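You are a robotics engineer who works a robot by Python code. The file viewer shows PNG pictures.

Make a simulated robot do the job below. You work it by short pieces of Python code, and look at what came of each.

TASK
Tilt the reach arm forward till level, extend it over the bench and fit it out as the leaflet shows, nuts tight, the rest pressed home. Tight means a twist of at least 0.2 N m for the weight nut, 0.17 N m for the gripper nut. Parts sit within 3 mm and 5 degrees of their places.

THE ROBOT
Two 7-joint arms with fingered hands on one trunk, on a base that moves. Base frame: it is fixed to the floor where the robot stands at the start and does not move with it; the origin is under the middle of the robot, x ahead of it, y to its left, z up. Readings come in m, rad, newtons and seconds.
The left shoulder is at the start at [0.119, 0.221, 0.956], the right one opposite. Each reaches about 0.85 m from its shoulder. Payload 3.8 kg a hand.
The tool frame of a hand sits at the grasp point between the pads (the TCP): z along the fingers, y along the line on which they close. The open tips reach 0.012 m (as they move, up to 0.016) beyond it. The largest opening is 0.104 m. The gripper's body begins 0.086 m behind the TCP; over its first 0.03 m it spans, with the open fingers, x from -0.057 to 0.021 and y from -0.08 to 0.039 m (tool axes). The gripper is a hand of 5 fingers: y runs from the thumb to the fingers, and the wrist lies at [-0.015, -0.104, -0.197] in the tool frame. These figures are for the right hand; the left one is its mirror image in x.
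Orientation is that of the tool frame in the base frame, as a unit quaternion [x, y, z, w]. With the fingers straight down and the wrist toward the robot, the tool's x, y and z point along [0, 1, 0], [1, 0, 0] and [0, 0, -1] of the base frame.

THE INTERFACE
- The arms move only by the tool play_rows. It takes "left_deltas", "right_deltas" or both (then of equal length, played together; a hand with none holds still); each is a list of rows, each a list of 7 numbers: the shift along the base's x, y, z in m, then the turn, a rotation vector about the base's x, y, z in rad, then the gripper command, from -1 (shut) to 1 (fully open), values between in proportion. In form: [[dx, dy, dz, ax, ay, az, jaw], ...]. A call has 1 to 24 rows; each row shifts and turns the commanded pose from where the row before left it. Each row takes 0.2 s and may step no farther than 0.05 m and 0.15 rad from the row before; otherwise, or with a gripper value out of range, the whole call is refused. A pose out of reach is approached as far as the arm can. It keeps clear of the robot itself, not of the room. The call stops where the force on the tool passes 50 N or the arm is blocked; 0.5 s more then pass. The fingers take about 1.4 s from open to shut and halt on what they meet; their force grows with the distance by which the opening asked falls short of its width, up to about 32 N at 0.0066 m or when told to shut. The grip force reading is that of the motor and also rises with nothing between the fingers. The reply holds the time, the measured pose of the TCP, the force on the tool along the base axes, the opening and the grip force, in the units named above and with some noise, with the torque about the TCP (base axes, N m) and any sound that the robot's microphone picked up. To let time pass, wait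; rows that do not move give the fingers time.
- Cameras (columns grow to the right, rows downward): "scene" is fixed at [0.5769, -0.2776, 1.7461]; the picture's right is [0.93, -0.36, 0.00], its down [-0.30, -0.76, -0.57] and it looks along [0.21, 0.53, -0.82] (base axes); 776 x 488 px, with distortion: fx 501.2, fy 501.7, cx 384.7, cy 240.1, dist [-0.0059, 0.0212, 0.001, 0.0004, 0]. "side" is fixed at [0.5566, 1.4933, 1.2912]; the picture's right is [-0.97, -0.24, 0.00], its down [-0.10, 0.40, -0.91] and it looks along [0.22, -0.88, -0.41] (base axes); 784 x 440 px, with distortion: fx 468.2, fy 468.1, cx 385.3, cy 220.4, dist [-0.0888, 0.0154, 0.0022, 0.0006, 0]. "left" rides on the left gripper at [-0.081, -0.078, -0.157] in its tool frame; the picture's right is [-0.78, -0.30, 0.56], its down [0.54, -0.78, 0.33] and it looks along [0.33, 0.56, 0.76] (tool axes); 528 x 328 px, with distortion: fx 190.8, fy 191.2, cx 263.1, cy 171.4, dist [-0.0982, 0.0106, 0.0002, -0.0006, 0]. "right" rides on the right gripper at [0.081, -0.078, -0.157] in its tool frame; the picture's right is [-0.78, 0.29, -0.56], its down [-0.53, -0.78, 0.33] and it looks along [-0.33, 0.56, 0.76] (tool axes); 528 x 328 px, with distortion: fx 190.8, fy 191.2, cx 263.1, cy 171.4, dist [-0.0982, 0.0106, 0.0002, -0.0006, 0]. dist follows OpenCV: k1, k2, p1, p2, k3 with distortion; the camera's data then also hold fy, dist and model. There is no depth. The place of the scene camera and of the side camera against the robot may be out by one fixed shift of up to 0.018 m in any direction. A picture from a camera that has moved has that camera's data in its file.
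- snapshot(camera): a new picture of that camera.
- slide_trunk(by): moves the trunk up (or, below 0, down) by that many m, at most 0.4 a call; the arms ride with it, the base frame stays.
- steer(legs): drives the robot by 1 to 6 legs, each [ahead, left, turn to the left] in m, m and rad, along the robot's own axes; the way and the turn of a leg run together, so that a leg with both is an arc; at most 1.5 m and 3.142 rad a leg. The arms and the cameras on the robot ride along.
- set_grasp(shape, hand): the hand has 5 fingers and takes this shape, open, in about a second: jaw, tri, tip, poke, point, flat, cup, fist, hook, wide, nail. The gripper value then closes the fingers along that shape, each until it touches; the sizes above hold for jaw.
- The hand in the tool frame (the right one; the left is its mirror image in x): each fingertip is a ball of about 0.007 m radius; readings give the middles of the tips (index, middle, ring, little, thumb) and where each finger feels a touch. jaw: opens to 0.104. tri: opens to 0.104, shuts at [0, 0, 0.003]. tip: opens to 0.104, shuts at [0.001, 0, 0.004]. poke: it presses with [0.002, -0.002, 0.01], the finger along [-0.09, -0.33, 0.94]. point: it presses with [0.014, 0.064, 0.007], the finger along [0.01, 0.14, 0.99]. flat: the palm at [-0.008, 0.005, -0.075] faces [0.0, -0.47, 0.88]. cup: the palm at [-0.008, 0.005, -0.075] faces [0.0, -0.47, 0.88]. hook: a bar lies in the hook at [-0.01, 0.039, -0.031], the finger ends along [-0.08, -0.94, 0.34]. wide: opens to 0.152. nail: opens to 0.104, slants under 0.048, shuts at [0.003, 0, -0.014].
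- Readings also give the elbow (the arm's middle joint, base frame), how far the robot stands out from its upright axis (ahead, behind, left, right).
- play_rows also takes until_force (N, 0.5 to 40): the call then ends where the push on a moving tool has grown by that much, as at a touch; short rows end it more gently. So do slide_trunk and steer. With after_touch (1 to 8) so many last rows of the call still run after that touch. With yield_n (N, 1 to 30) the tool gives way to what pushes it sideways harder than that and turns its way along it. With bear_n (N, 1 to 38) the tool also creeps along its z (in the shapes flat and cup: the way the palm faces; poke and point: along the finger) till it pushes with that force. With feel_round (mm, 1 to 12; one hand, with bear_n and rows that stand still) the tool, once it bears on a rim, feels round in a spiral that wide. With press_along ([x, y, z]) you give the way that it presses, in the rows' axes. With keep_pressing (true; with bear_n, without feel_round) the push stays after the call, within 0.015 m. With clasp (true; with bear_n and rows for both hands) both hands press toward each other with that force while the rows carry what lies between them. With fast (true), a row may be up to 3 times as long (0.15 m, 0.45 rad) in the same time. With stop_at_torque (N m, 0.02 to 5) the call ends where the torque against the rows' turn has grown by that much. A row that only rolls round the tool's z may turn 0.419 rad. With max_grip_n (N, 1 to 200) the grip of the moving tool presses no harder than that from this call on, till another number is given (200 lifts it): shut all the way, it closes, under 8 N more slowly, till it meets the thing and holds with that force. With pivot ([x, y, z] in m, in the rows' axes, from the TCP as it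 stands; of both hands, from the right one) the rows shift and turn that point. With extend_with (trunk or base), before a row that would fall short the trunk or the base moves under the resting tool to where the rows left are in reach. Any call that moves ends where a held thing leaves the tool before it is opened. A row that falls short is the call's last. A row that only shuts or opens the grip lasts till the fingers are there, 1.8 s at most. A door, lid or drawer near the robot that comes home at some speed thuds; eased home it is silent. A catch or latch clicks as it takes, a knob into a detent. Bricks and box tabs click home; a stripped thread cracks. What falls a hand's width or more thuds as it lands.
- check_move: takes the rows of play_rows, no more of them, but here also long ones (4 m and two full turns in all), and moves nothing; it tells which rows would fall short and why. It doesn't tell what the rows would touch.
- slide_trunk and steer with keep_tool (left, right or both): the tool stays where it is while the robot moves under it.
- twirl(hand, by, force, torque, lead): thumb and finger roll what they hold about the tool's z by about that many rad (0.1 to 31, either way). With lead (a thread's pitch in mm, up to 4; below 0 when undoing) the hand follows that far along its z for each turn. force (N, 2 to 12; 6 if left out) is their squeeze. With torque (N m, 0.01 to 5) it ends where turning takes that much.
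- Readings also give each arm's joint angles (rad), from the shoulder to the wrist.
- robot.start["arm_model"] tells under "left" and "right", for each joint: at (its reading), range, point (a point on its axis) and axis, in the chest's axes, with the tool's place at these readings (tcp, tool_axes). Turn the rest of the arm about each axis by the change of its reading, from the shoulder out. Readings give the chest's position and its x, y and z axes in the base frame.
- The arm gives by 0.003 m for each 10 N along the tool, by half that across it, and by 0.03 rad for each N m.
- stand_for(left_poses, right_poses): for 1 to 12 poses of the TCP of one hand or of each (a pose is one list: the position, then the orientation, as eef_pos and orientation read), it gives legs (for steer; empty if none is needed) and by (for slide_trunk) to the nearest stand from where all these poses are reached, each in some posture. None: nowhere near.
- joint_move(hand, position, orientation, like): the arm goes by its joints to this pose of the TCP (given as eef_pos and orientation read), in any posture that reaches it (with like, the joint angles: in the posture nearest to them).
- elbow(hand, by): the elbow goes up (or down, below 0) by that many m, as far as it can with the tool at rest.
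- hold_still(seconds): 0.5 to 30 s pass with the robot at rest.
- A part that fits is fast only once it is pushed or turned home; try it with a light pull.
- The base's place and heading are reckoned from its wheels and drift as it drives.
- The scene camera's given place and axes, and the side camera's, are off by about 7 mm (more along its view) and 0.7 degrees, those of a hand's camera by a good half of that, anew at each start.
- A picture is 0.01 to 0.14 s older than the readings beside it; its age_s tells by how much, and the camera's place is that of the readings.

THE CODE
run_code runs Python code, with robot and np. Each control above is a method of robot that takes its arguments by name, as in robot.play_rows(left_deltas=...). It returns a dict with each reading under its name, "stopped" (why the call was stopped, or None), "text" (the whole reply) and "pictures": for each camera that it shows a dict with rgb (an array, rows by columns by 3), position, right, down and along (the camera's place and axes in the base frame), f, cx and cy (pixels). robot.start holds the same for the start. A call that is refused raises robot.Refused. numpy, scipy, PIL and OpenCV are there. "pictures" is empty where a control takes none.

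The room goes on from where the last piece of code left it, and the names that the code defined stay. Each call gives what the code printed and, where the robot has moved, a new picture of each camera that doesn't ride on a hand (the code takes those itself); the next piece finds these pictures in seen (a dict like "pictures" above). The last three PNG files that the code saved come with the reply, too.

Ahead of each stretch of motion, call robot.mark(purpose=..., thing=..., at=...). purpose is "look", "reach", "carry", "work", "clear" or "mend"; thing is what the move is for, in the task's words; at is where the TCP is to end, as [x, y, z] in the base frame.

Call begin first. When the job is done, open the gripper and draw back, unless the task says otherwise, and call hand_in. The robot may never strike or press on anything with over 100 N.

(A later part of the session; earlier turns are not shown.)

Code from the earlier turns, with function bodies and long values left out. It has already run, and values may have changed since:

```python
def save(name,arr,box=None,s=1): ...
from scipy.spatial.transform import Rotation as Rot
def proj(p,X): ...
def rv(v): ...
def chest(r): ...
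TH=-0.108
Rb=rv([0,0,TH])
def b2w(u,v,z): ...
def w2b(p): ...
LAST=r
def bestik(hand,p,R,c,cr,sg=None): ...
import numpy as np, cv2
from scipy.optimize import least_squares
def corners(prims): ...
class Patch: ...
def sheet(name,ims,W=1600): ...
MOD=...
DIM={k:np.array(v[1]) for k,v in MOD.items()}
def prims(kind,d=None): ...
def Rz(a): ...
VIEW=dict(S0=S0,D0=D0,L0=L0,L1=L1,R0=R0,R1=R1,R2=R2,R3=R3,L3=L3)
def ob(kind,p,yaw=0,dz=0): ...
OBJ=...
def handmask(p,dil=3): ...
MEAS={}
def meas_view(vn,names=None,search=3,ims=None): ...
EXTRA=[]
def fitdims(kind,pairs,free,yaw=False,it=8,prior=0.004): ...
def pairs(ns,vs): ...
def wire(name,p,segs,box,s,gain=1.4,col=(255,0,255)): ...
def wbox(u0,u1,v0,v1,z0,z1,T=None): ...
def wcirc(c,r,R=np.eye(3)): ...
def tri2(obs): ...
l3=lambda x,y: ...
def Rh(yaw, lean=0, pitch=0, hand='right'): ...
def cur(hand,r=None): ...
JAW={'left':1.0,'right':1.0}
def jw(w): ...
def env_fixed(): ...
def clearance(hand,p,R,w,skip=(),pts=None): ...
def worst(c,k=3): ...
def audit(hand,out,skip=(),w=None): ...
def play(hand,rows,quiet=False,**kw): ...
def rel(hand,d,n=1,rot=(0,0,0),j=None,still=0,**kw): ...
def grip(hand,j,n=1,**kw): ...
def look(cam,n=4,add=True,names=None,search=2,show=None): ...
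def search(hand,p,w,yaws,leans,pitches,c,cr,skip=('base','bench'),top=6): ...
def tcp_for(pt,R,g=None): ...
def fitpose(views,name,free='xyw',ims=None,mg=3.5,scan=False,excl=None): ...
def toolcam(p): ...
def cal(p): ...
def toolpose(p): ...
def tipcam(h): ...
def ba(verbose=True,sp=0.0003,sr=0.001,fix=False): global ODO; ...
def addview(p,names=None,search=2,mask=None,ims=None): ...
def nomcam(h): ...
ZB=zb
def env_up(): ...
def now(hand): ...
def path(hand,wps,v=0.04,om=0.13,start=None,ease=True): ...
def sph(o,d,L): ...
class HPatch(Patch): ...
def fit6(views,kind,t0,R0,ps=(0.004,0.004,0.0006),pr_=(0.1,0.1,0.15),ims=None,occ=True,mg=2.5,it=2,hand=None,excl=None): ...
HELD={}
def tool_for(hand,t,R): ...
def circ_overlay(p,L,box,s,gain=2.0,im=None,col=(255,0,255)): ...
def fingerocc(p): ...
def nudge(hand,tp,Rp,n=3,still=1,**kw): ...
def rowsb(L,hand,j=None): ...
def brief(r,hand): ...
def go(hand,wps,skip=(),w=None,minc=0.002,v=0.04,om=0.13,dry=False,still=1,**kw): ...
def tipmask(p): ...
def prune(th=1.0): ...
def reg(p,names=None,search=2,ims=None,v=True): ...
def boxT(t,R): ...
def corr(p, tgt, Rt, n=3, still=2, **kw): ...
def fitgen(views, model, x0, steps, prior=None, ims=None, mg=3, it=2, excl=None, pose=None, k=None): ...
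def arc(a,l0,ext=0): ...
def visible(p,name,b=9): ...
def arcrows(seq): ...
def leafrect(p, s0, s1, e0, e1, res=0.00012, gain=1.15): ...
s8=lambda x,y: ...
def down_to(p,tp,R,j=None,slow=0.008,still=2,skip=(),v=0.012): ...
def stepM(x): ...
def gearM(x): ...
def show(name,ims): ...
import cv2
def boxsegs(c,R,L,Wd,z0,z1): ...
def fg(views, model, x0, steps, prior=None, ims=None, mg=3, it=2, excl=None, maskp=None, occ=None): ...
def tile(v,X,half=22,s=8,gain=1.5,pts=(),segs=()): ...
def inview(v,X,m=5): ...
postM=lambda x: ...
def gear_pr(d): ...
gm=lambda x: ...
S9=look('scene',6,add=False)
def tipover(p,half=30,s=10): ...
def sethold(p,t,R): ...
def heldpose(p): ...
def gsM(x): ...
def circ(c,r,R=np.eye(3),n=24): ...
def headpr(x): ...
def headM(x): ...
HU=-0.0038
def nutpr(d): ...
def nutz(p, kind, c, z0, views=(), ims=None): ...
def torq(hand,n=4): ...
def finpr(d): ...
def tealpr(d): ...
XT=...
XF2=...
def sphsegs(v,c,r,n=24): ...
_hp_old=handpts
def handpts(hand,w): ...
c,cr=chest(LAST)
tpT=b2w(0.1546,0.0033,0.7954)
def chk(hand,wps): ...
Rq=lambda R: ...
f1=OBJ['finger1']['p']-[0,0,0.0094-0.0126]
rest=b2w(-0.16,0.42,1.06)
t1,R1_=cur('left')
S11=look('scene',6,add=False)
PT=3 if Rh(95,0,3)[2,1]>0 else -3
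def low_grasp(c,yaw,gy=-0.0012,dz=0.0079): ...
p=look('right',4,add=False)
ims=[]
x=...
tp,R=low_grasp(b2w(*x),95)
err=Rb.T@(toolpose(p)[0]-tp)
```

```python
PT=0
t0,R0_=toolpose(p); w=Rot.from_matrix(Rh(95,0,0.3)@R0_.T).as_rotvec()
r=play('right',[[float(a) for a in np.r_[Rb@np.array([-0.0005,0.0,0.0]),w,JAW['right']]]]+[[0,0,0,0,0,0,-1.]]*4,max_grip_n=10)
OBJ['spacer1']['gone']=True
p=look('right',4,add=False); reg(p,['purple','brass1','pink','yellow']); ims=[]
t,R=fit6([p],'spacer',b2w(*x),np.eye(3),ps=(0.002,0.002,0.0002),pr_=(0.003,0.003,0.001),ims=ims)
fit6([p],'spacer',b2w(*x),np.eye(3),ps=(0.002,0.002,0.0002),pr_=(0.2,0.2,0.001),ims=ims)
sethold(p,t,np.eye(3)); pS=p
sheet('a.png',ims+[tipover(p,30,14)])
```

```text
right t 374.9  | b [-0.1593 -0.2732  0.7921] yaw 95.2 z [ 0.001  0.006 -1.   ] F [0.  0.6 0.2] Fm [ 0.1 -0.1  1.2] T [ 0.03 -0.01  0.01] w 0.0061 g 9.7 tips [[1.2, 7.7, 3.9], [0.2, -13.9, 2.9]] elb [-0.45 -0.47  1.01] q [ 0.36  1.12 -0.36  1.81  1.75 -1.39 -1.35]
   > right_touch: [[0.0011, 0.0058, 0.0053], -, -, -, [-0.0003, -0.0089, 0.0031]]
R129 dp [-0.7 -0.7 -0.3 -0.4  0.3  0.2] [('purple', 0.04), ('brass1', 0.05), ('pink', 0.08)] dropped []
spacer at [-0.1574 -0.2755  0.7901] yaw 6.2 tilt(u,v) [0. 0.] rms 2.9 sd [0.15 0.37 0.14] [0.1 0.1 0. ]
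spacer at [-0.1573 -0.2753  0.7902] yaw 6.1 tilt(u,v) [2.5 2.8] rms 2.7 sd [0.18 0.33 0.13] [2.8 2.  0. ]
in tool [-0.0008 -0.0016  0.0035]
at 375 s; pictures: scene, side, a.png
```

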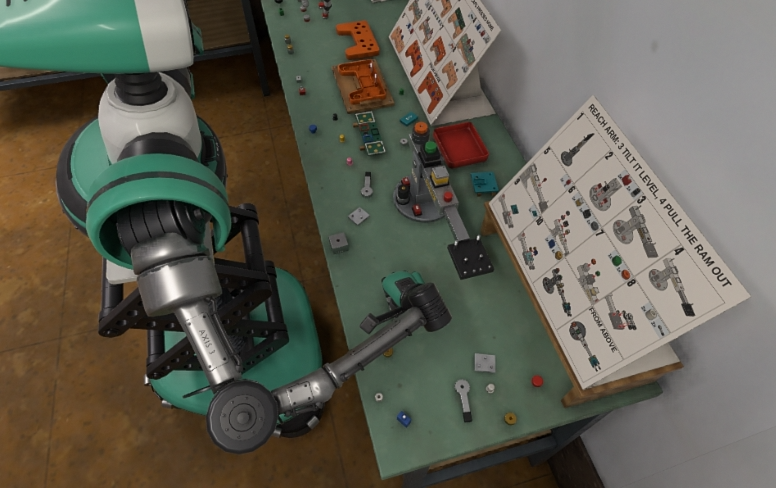

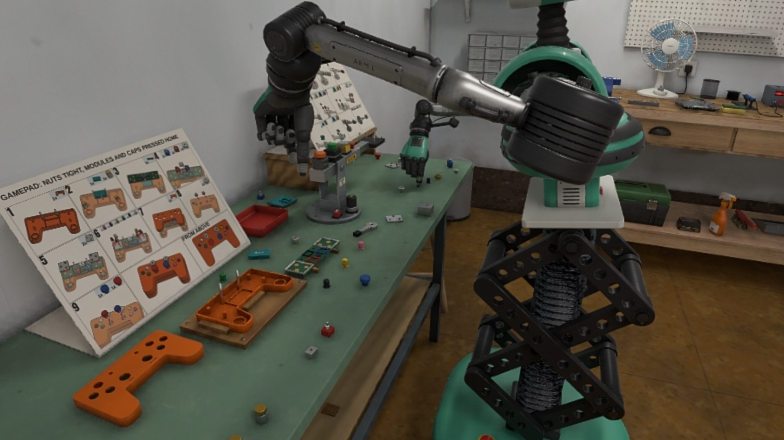

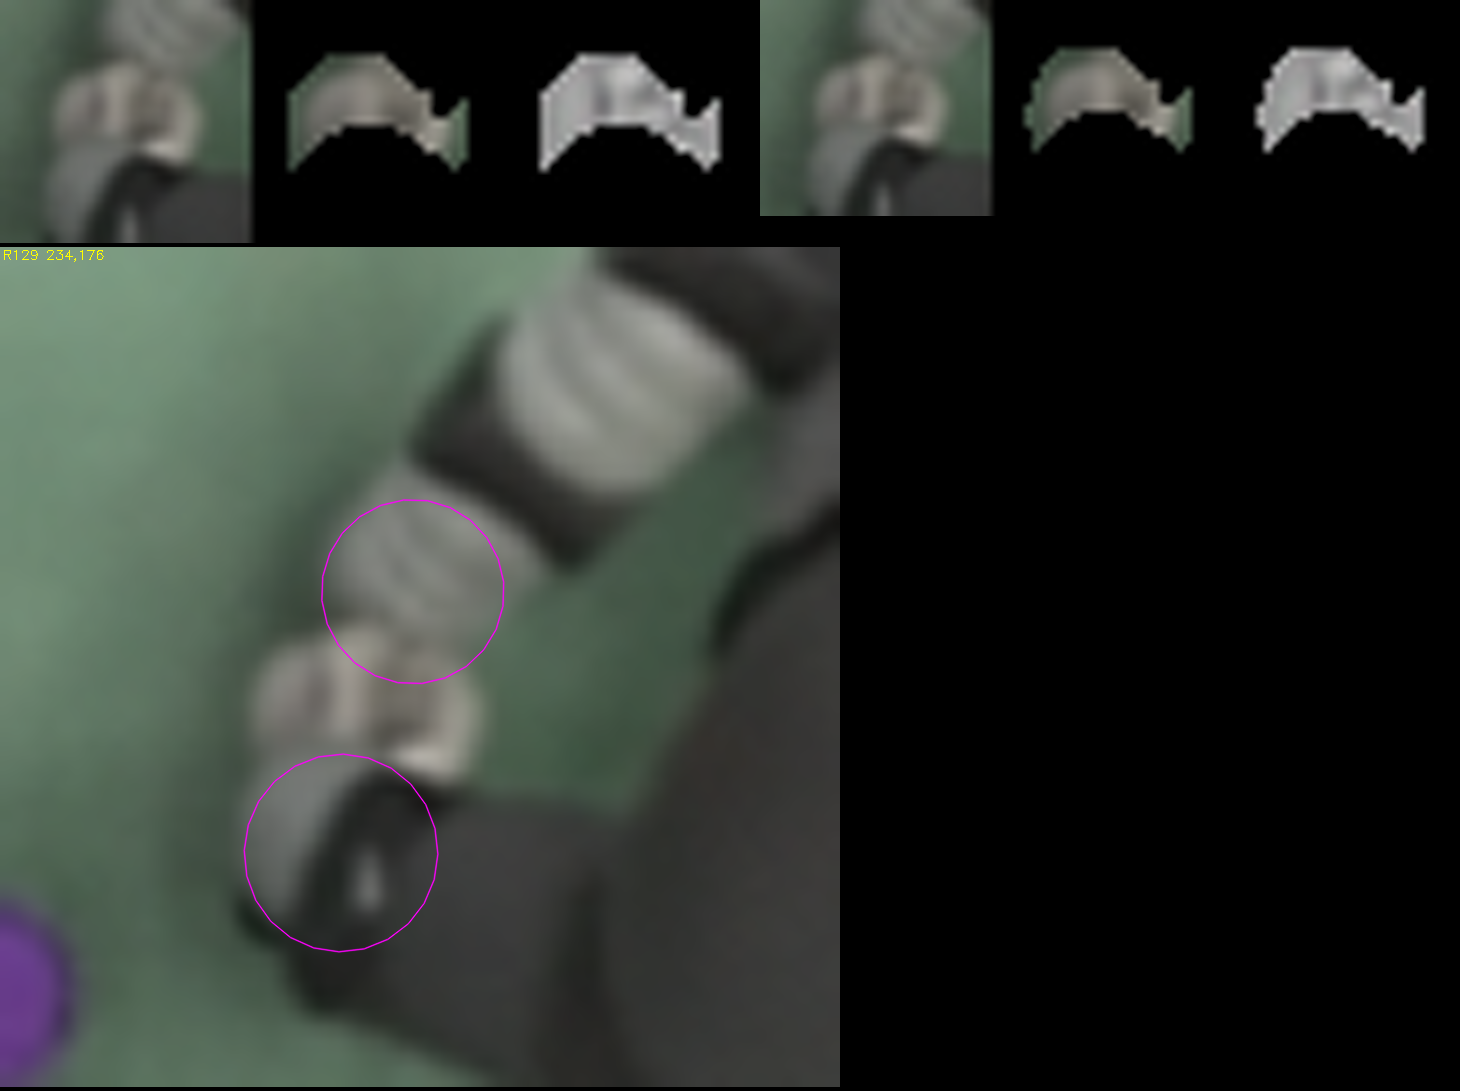

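```python
STUD={'N':b2w(HU-0.023,-0.2354,0.9135),'F':b2w(HU+0.023,-0.2354,0.9135)}
Rp=Rh(80,0); Rt=Rp@HELD['right'][1]
hov=STUD['F'].copy(); hov[2]=0.9405+0.009+0.010
tp,Rp=tool_for('right',hov,Rt)
robot.mark(purpose='carry',thing='first white spacer',at=[float(x) for x in tp-[0,0,0.035]])
t1,R1_=cur('right')
wps=[(t1+[0,0,0.025],R1_,None,0.01),(b2w(-0.13,-0.265,0.91),Rh(92,0),None),(b2w(-0.04,-0.245,0.985),Rh(84,0),None),(tp+[0,0,0.015],Rp,None,0.03),(tp,Rp,None,0.01)]
r=go('right',wps,skip=('bench',),w=0.014,still=2)
p=look('right',4,add=False); ims=[]
reg(p,['greynut','purple','sw2','pin2','gear2','brass1','pink','green2'],ims=ims); RH1=p
t,R=heldpose(p); print(w2b(t),w2b(STUD['F']))
ims.append(tipover(p,30,12))
sheet('a.png',ims); save('b.png',np.clip(p['rgb']*1.5,0,255),(130,110,380,328),6)
```

```text
rows 13 clear [('studF', 13.7), ('purple', 17.0), ('studN', 29.8), ('pivF', 31.3)] ik [0.71, 0.66, 0.68, 0.68, 0.69, 0.69]
right t 378.0  | b [ 0.0165 -0.2335  0.9613] yaw 80.2 z [-0.    -0.002 -1.   ] F [-0.5 -0.3  0.8] Fm [-0.   0.2 -0. ] T [0.01 0.02 0.  ] w 0.0061 g 9.0 tips [[1.2, 7.7, 3.9], [0.2, -13.9, 2.9]] elb [-0.29 -0.39  1.04] q [ 1.2   0.69 -0.56  1.26  1.53 -1.69 -1.  ]
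   > right_touch: [[0.0007, 0.0037, 0.0037], -, -, -, [-0.0003, -0.0087, 0.0028]]
R130 dp [-0.   0.3 -0.3  0.  -0.   0. ] [('greynut', 0.05), ('purple', 0.18), ('sw2', 0.14), ('pin2', 0.06), ('brass1', 0.15), ('pink', 0.2), ('green2', 0.12)] dropped []
[ 0.0184 -0.2365  0.958 ] [ 0.0192 -0.2354  0.9135]
at 378 s; pictures: scene, side, a.png, b.png
```

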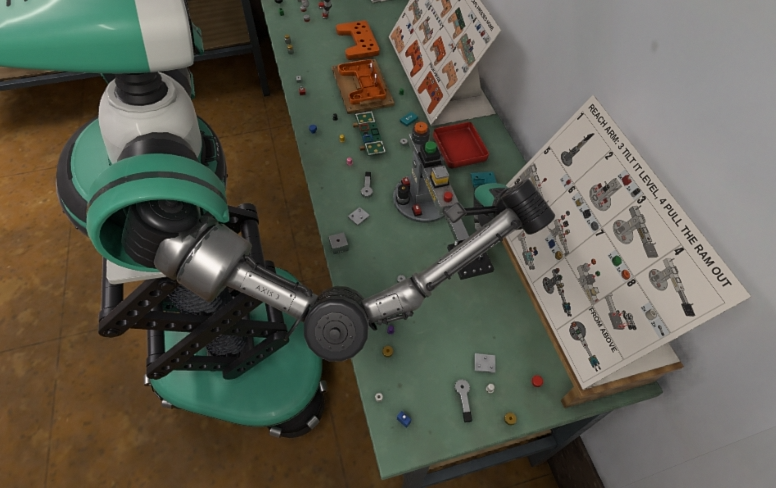

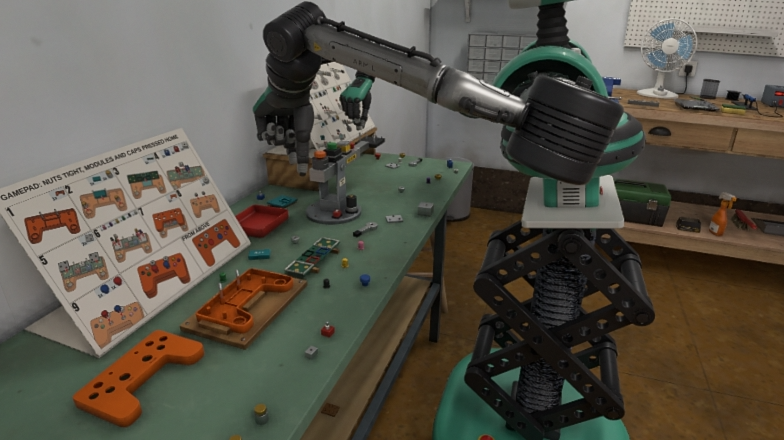

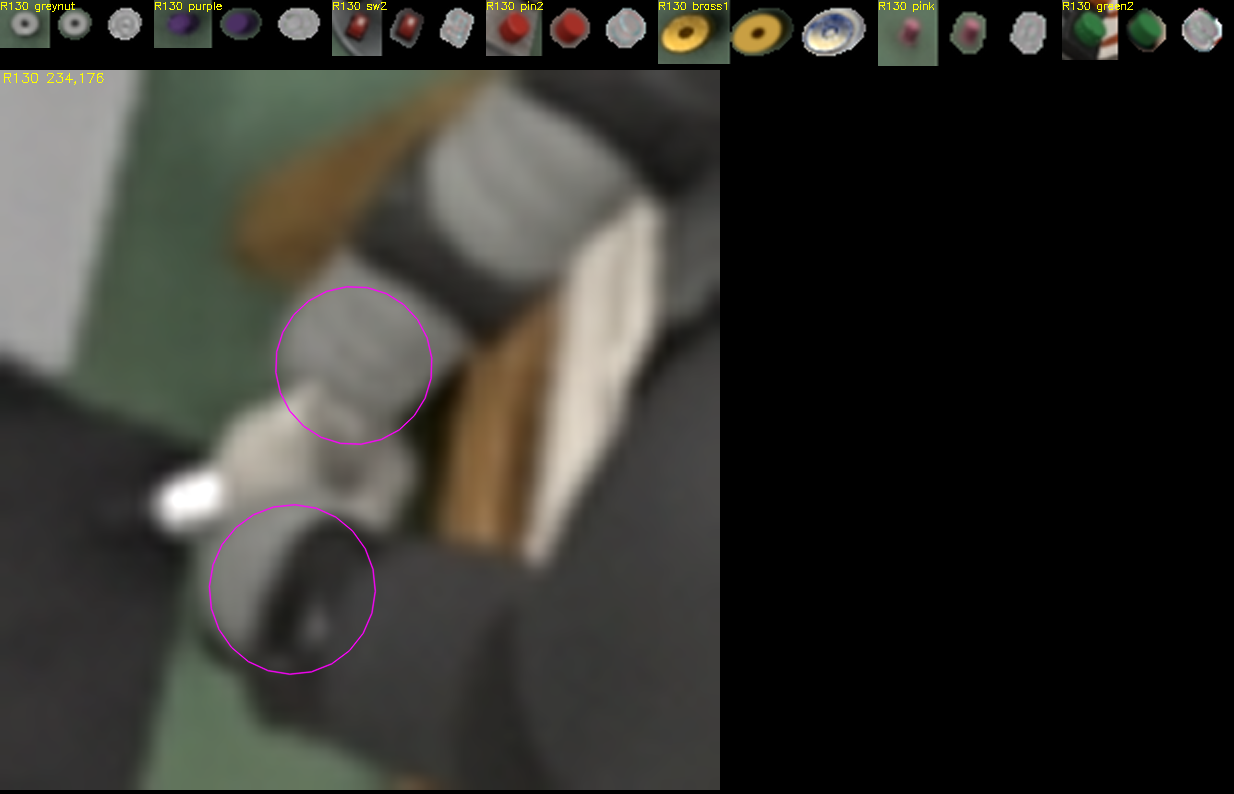

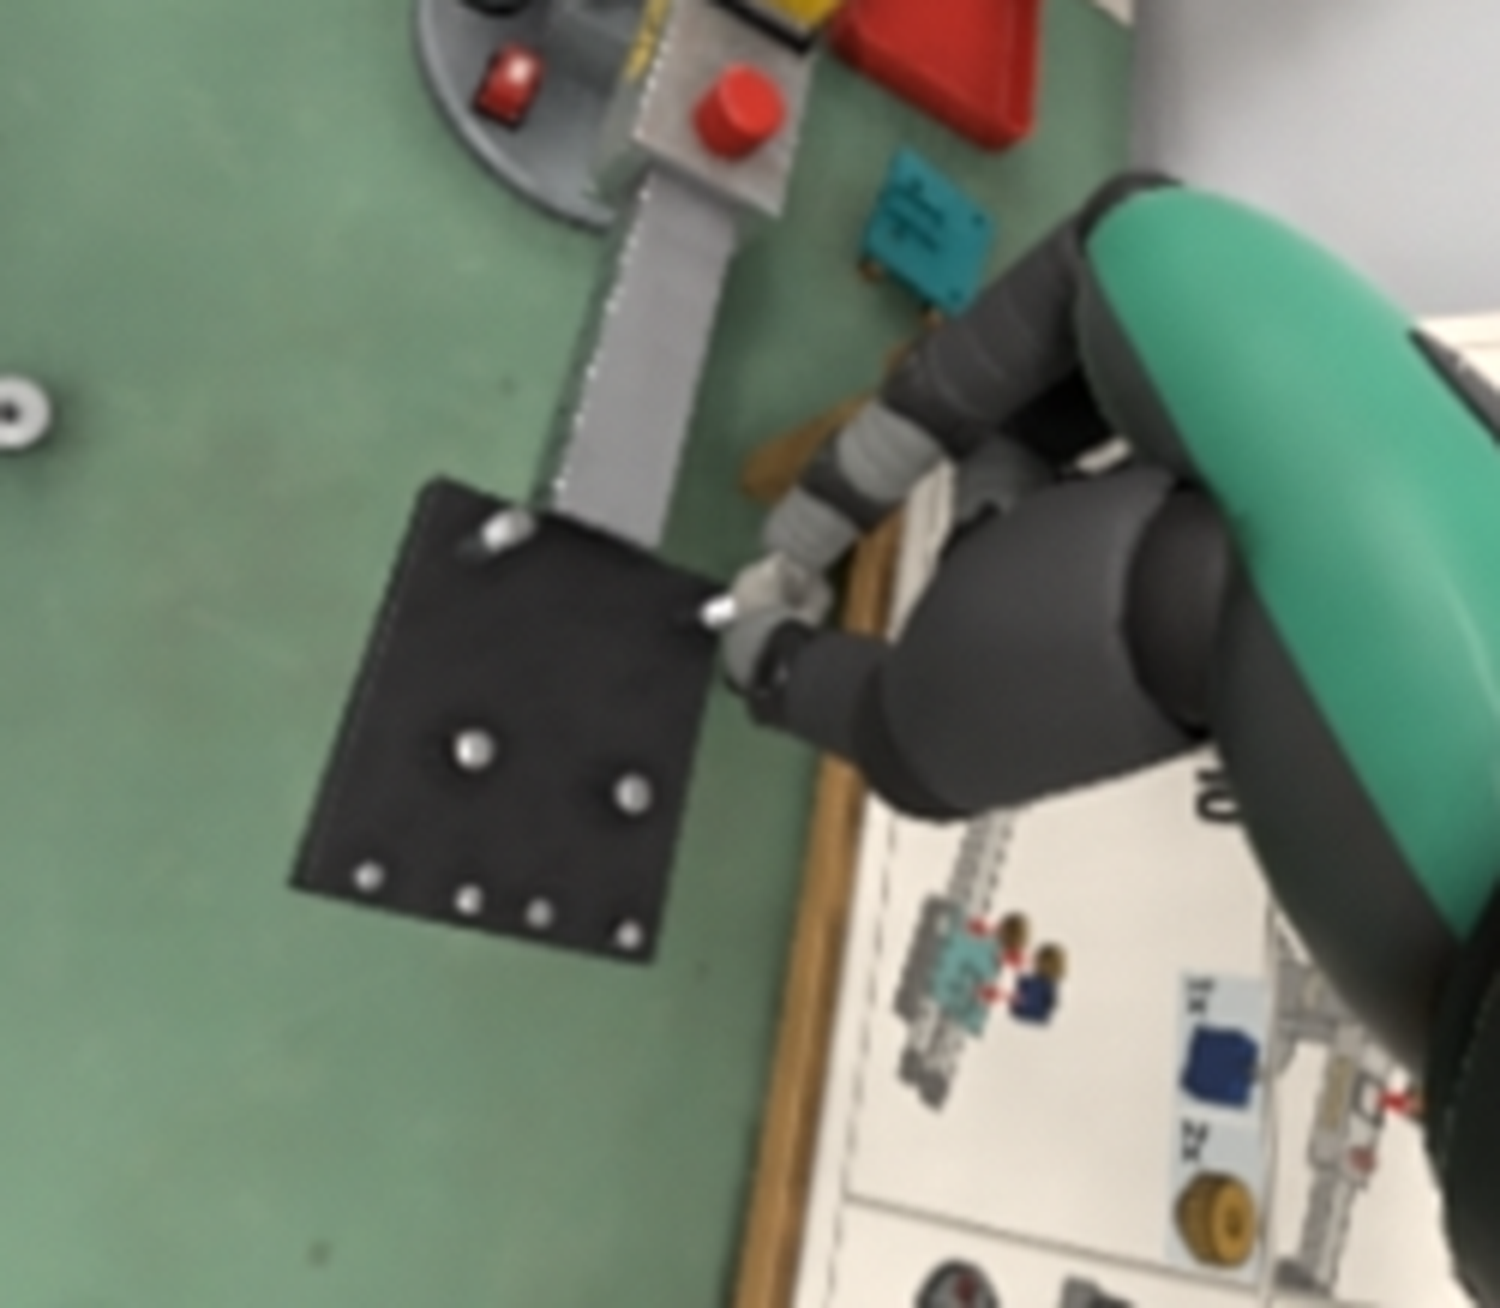

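```python
def blob(v,X,rad,thr=0.35,sat=False):
    q=cal(v); c=proj(q,X); im=np.asarray(v['rgb'],np.float32); g_=im.min(2) if sat else im.mean(2)
    k=6; px=np.linalg.norm(X-q['position'])/q['f']; R_=rad/px+1.6
    for it in range(3):
        x0,y0=int(c[0]-R_-3),int(c[1]-R_-3); n=int(2*R_+8)
        if x0<0 or y0<0 or x0+n>g_.shape[1] or y0+n>g_.shape[0]: return None
        a=cv2.resize(g_[y0:y0+n,x0:x0+n],None,fx=k,fy=k,interpolation=cv2.INTER_CUBIC); yy,xx=np.mgrid[:n*k,:n*k]; xx=(xx+.5)/k-.5+x0; yy=(yy+.5)/k-.5+y0
        m=np.hypot(xx-c[0],yy-c[1])<R_; lo=np.percentile(a[m],15); hi=min(np.percentile(a[m],97),lo+120)
        w=np.clip((a-lo)/(hi-lo)/thr-0.5,0,1)*m; c=np.array([(w*xx).sum(),(w*yy).sum()])/w.sum()
    return c
def headpts(x):
    u0,yaw,pdu,pv,pz,g1,g2,gv,gz,sdu,sv=x
    L={'pN':(-pdu,pv,pz),'pF':(pdu,pv,pz),'gN1':(-g2,gv,gz),'gN0':(-g1,gv,gz),'gF0':(g1,gv,gz),'gF1':(g2,gv,gz)}
    return {k:b2w(u0+a-yaw*(b+0.26),b+yaw*a,c) for k,(a,b,c) in L.items()}
xh=np.array([-0.0040,0,0.0155,-0.2711,0.926,0.0064,0.0247,-0.2953,0.921,0.023,-0.2354])
hv=[RH1,VIEW['L76'],VIEW['L78'],VIEW['L80'],S9,S11,VIEW['R42']]
obs=[]
for v in hv:
    for k,X in headpts(xh).items():
        if v['cam']=='left' and k[0]=='g': continue
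        c=blob(v,X,0.003 if k[0]=='p' else 0.002)
        if c is not None: obs.append((v,k,c))
def f(y,sel):
    P=headpts(np.r_[y,xh[9:]]); return np.concatenate([proj(cal(v),P[k])-c for v,k,c in obs if v['name'] in sel]+[(y-xh[:9])/0.01])
for sel in([v['name'] for v in hv],[v['name'] for v in hv[:-1]],[v['name'] for v in hv[:4]]):
    s=least_squares(f,xh[:9],args=(sel,),x_scale=1e-3,loss='soft_l1',f_scale=0.3); print(np.round(s.x,4))
    P=headpts(np.r_[s.x,xh[9:]])
    print({n:np.round(np.mean([proj(cal(v),P[k])-c for v,k,c in obs if v['name']==n],0),2).tolist() for n in sel})
xh[:9]=least_squares(f,xh[:9],args=([v['name'] for v in hv[:-1]],),x_scale=1e-3,loss='soft_l1',f_scale=0.3).x
P=headpts(xh); pts=list(P.values())
segs=[(b2w(xh[0]+s*0.023,-0.2354,0.9135),b2w(xh[0]+s*0.023,-0.2354,0.940)) for s in(-1,1)]
sheet('a.png',[tile(RH1,b2w(HU,-0.255,0.92),48,10,1.8,pts=pts,segs=segs),tile(S11,b2w(HU,-0.255,0.92),30,10,1.6,pts=pts,segs=segs),tile(VIEW['L80'],b2w(HU,-0.25,0.925),60,7,1.6,pts=pts,segs=segs),tile(VIEW['L86'],b2w(HU,-0.25,0.925),36,10,1.6,pts=pts,segs=segs)])
```

```text
[-0.0046 -0.0008  0.0155 -0.2712  0.9266  0.0066  0.0246 -0.2944  0.9192]
{'R130': [0.14, 0.02], 'L76': [0.1, 0.41], 'L78': [-0.05, -0.02], 'L80': [0.45, -0.05], 'S71': [0.06, -0.19], 'S127': [0.07, -0.23], 'R42': [0.13, 0.54]}
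[-0.0045 -0.0001  0.0155 -0.2713  0.9264  0.0066  0.0246 -0.2943  0.9181]
{'R130': [0.02, -0.01], 'L76': [0.01, 0.39], 'L78': [-0.14, -0.04], 'L80': [0.36, -0.06], 'S71': [0.06, -0.0], 'S127': [0.08, -0.04]}
[-0.0044  0.0002  0.0155 -0.2714  0.9263  0.0066  0.0245 -0.2943  0.918 ]
{'R130': [0.06, 0.02], 'L76': [-0.01, 0.36], 'L78': [-0.17, -0.06], 'L80': [0.33, -0.08]}
at 378 s; pictures: a.png
```

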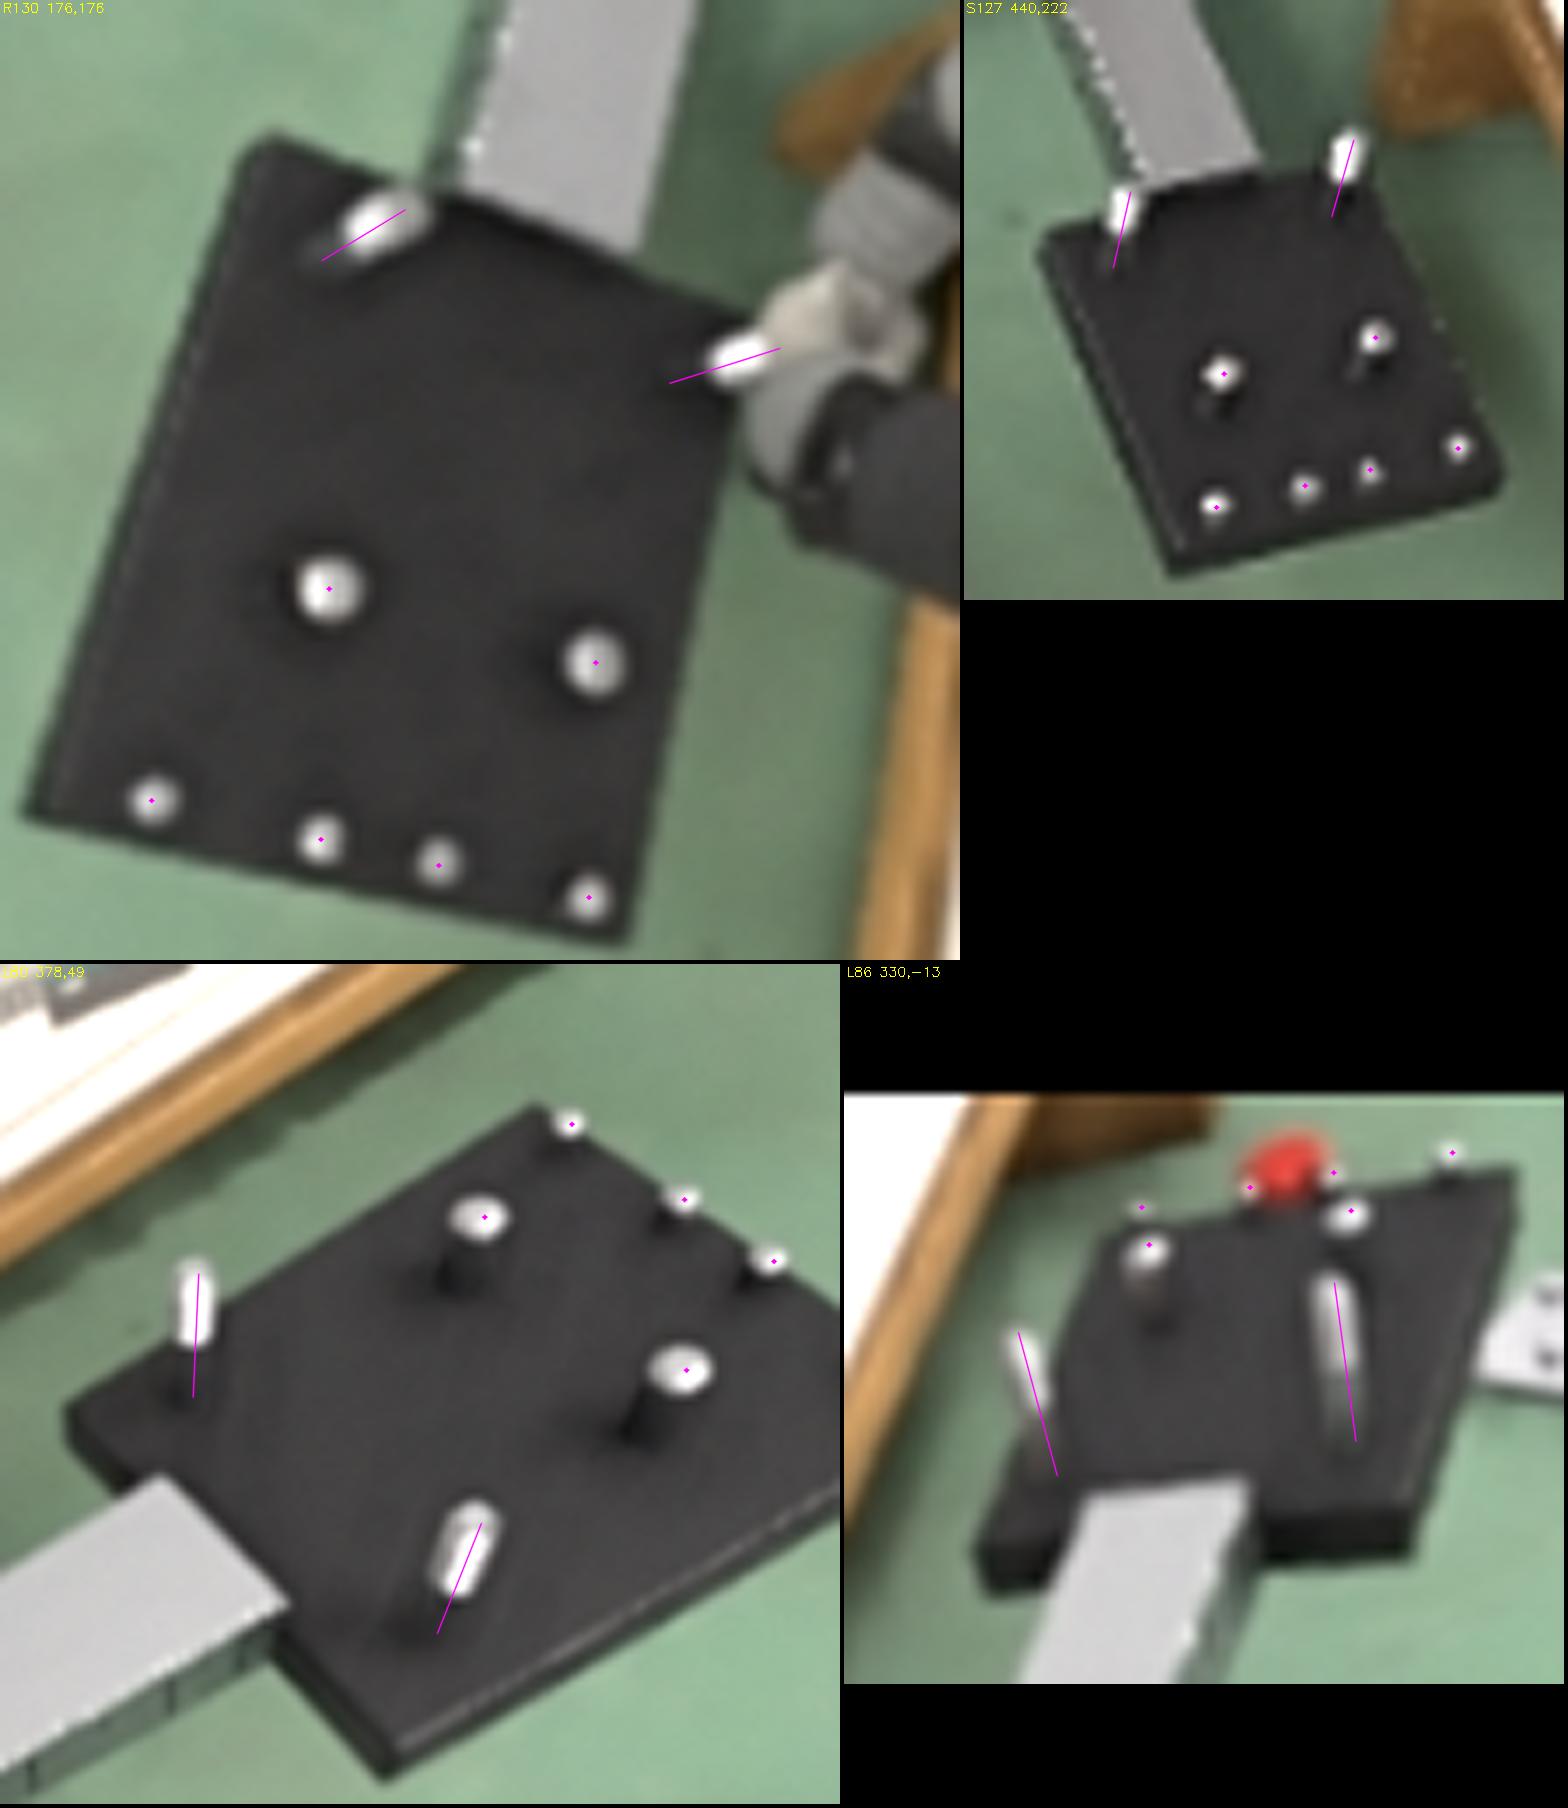

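```python
HU=-0.0044; HP=headpts(xh)
STUD={'N':b2w(HU-0.0226,-0.2349,0.912),'F':b2w(HU+0.0226,-0.2349,0.912)}
MOD['pintop']=(lambda d:[('cyl',1,0,0,0.0029,-0.013,-0.0008,0,1),('cyl',0,0,0,0.0029,-0.0008,0,0,1)],None); DIM['pintop']=np.array([0.])
def addblob(p,names):
    for k in names:
        c=blob(p,OBJ[k]['p'],0.003 if k[1]=='p' else 0.002)
        if c is not None and np.linalg.norm(c-proj(cal(p),OBJ[k]['p']))<2.5: MEAS[(p['name'],k)]=(c,)+tuple(MEAS[('R130','greynut')][1:])
for k,X in HP.items(): OBJ['h'+k]=dict(kind='pintop',p=X.copy(),yaw=0.,flat=True,nomeas=True)
for v,k,c in obs:
    if v['name'] in VIEW and v['name']!='R42': MEAS[(v['name'],'h'+k)]=(c,)+tuple(MEAS[('R130','greynut')][1:])
for k in HP: EXTRA.append(('h'+k,HP[k][2],0.0003))
def reg2(p,names,blobs):
    reg(p,names,v=False); addblob(p,blobs); ba(False,sp=0.0005,sr=0.0007)
    print(p['name'],'dp',np.round(p['dp']*1e3,1),[(k[1],np.round(np.linalg.norm(proj(cal(p),OBJ[k[1]]['p'])-m[0]),2).item()) for k,m in MEAS.items() if k[0]==p['name']])
ba(False,sp=0.0005,sr=0.0007)
print({k:w2b(OBJ['h'+k]['p']) for k in HP})
LMH=['greynut','purple','sw2','pin2','pink','green2']; BH=['hpN','hpF','hgN0','hgN1','hgF0','hgF1']
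t,R=heldpose(p); t0,R0_=toolpose(p); sethold(p,t+R0_@np.array([0.0004,0,-0.0003]),R)
tg=STUD['F'].copy(); tg[2]=0.9545
r=corr(p,tg,Rt,n=1,still=1)
p=look('right',4,add=False); reg2(p,LMH,BH)
t,R=heldpose(p); d=Rb.T@(STUD['F']-t); print(w2b(t),d)
sheet('a.png',[tile(p,t-[0,0,0.01],25,16,1.8,segs=circ(t,0.0069,R)+circ(t-R[:,2]*0.01,0.0069,R)+[(STUD['F'],STUD['F']+[0,0,0.029])]),tile(p,t-[0,0,0.01],25,16,1.8)])
```

```text
{'pN': array([-0.02  , -0.2714,  0.9264]), 'pF': array([ 0.0111, -0.2714,  0.9262]), 'gN1': array([-0.0291, -0.2943,  0.9181]), 'gN0': array([-0.0111, -0.2943,  0.9181]), 'gF0': array([ 0.0022, -0.2943,  0.9181]), 'gF1': array([ 0.0201, -0.2943,  0.9181])}
in tool [-0.0004 -0.0015  0.0031]
corr [ 0.1  1.5 -3.8] [-0.  -0.1 -0.1]
right t 378.6  | b [ 0.0171 -0.2323  0.957 ] yaw 79.9 z [ 0.  0. -1.] F [-0.3  0.6 -0.1]  T [-0.02 -0.01  0.01] w 0.0061 g 10.2 tips [[1.2, 7.7, 3.9], [0.2, -13.9, 2.9]] elb [-0.29 -0.39  1.04] q [ 1.19  0.69 -0.56  1.27  1.52 -1.68 -0.99]
   > right_touch: [[0.0009, 0.0039, 0.0032], -, -, -, [-0.0004, -0.0085, 0.0022]]
R131 dp [ 0.5  0.3 -0.4  0.4 -0.3 -0.3] [('greynut', 0.01), ('purple', 0.3), ('sw2', 0.11), ('pin2', 0.15), ('pink', 0.07), ('green2', 0.03), ('hpN', 0.18), ('hpF', 0.11), ('hgN0', 0.22), ('hgN1', 0.06), ('hgF0', 0.18), ('hgF1', 0.04)]
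[ 0.0188 -0.2353  0.9545] [-0.0006  0.0004 -0.0425]
at 379 s; pictures: scene, side, a.png
```

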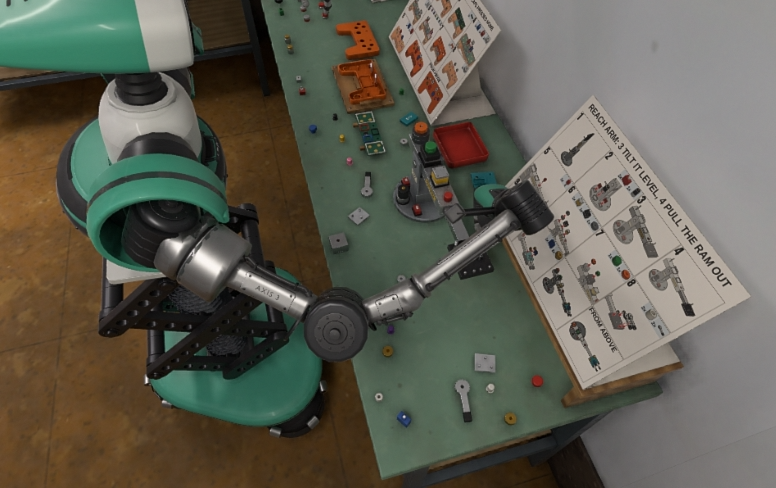

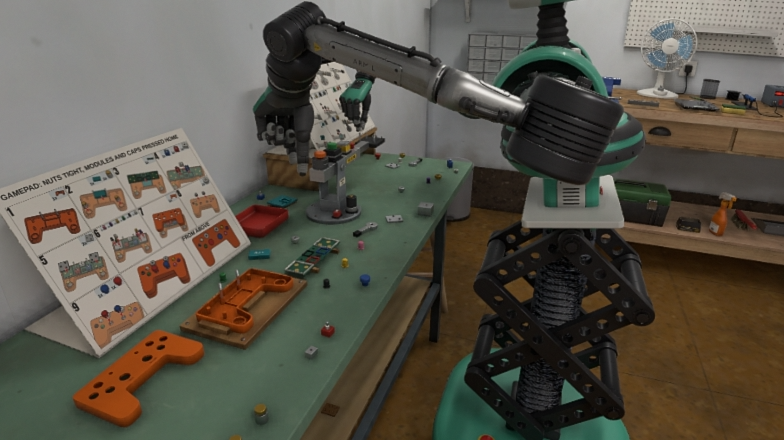

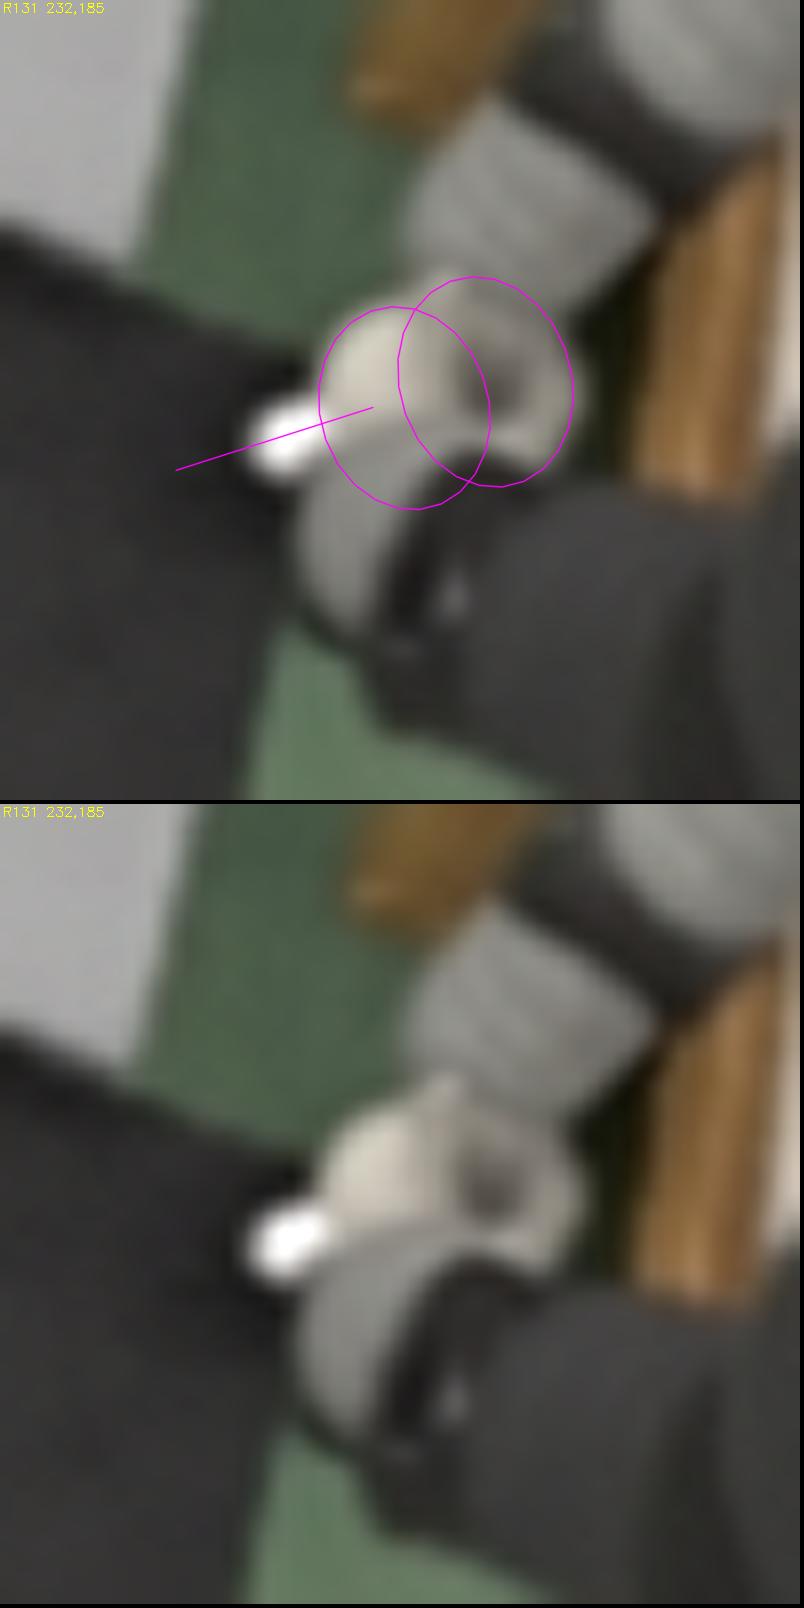

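```python
r=play('right',rowsb([[-0.0007,0.0003,-0.0015]]+[[0,0,-0.0015]]*6,'right'),until_force=3)
p=look('right',4,add=False); reg2(p,LMH,BH)
t,R=heldpose(p); d=Rb.T@(STUD['F']-t); print(w2b(t),d)
sheet('a.png',[tile(p,t-[0,0,0.01],25,14,1.8,segs=circ(t,0.0069,R)+circ(t-R[:,2]*0.01,0.0069,R)+[(STUD['F'],STUD['F']+[0,0,0.029])]),tile(p,t-[0,0,0.01],25,14,1.8)])
```

```text
right t 380.3  | b [ 0.0176 -0.2313  0.9472] yaw 79.7 z [ 0.  0. -1.] F [-0.7 -1.2  1.1]  T [-0.02 -0.03 -0.01] w 0.0059 g 9.8 tips [[0.6, 8.9, 5.1], [0.4, -12.7, 2.4]] elb [-0.29 -0.38  1.03] q [ 1.17  0.69 -0.56  1.27  1.52 -1.66 -1.  ]
   > right_touch: [[0.0007, 0.0055, 0.0043], -, -, -, [0.001, -0.0078, 0.0028]]
R132 dp [-0.4 -0.2  0.3  0.6  0.3 -1.5] [('greynut', 0.12), ('purple', 0.13), ('sw2', 0.09), ('pin2', 0.09), ('pink', 0.07), ('green2', 0.3), ('hpN', 0.03), ('hpF', 0.12), ('hgN0', 0.13), ('hgN1', 0.19), ('hgF0', 0.07), ('hgF1', 0.43)]
[ 0.0187 -0.2348  0.9438] [-0.0005 -0.0001 -0.0318]
at 380 s; pictures: scene, side, a.png
```

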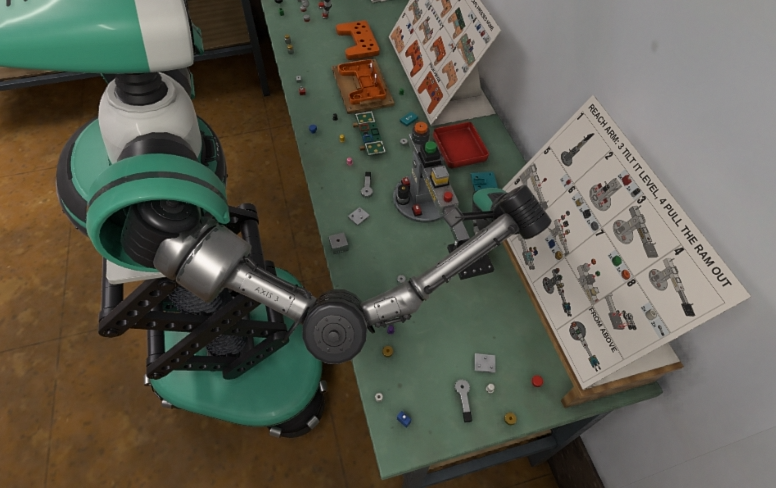

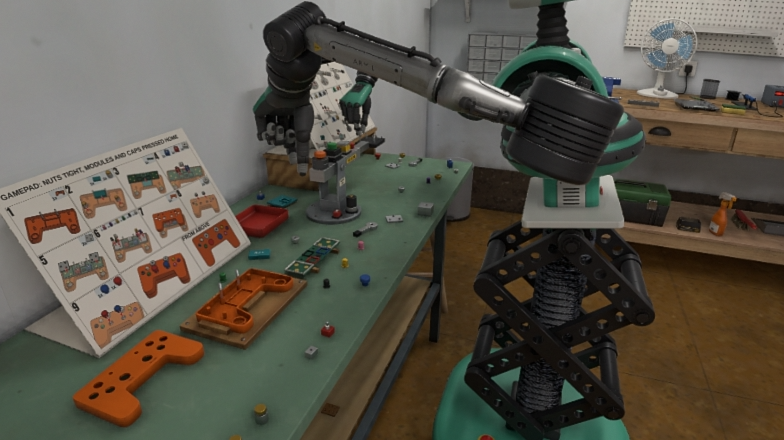

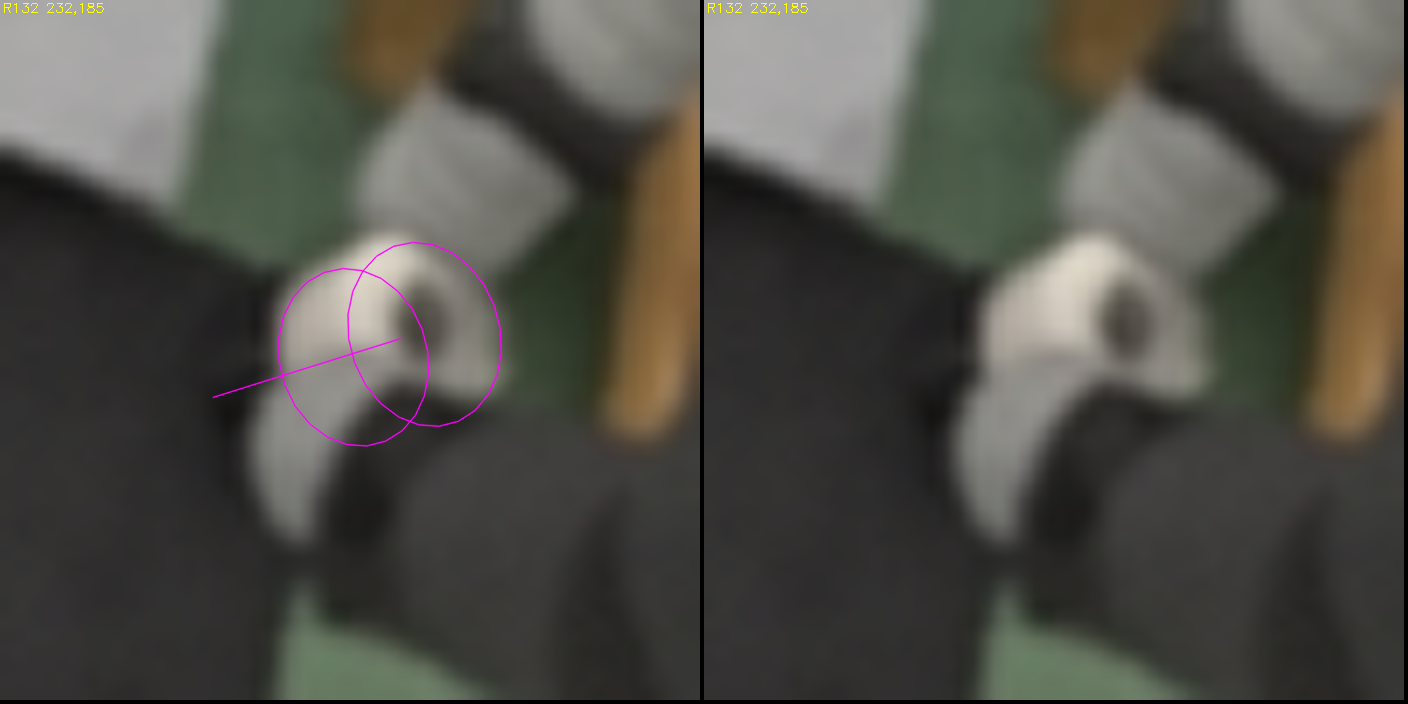

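```python
ims=[]
D9=look('side',10,add=False)
t,R=heldpose(p)
for R0g in (np.eye(3),rv(Rb@np.array([0,0.3,0]))):
    tt,RR=fit6([p],'spacer',t,R0g@R,ps=(0.002,0.002,0.001),pr_=(0.5,0.5,0.001),ims=ims,mg=1.5)
    print('bottom',w2b(tt-RR[:,2]*0.01))
t0,R0_=toolpose(p)
ims+=[tile(D9,t-[0,0,0.01],14,24,1.3,segs=[(STUD['F'],STUD['F']+[0,0,0.029])]),tile(D9,t-[0,0,0.01],14,24,1.3)]
ims+=[tile(v,toolpose(v)[0]+toolpose(v)[1]@np.array([0,0,0.007]),16,16,1.8) for v in (VIEW['R131'],p)]
sheet('a.png',ims)
```

```text
spacer at [ 0.0173 -0.2348  0.9456] yaw -9.3 tilt(u,v) [-1.9 -0.6] rms 2.9 sd [0.13 0.12 0.21] [1.5 1.1 0. ]
bottom [ 0.0177 -0.2347  0.9356]
spacer at [ 0.0172 -0.2348  0.9457] yaw -9.2 tilt(u,v) [-1.7 -0.2] rms 2.9 sd [0.15 0.12 0.25] [1.7 1.1 0. ]
bottom [ 0.0175 -0.2348  0.9358]
at 380 s; pictures: a.png
```

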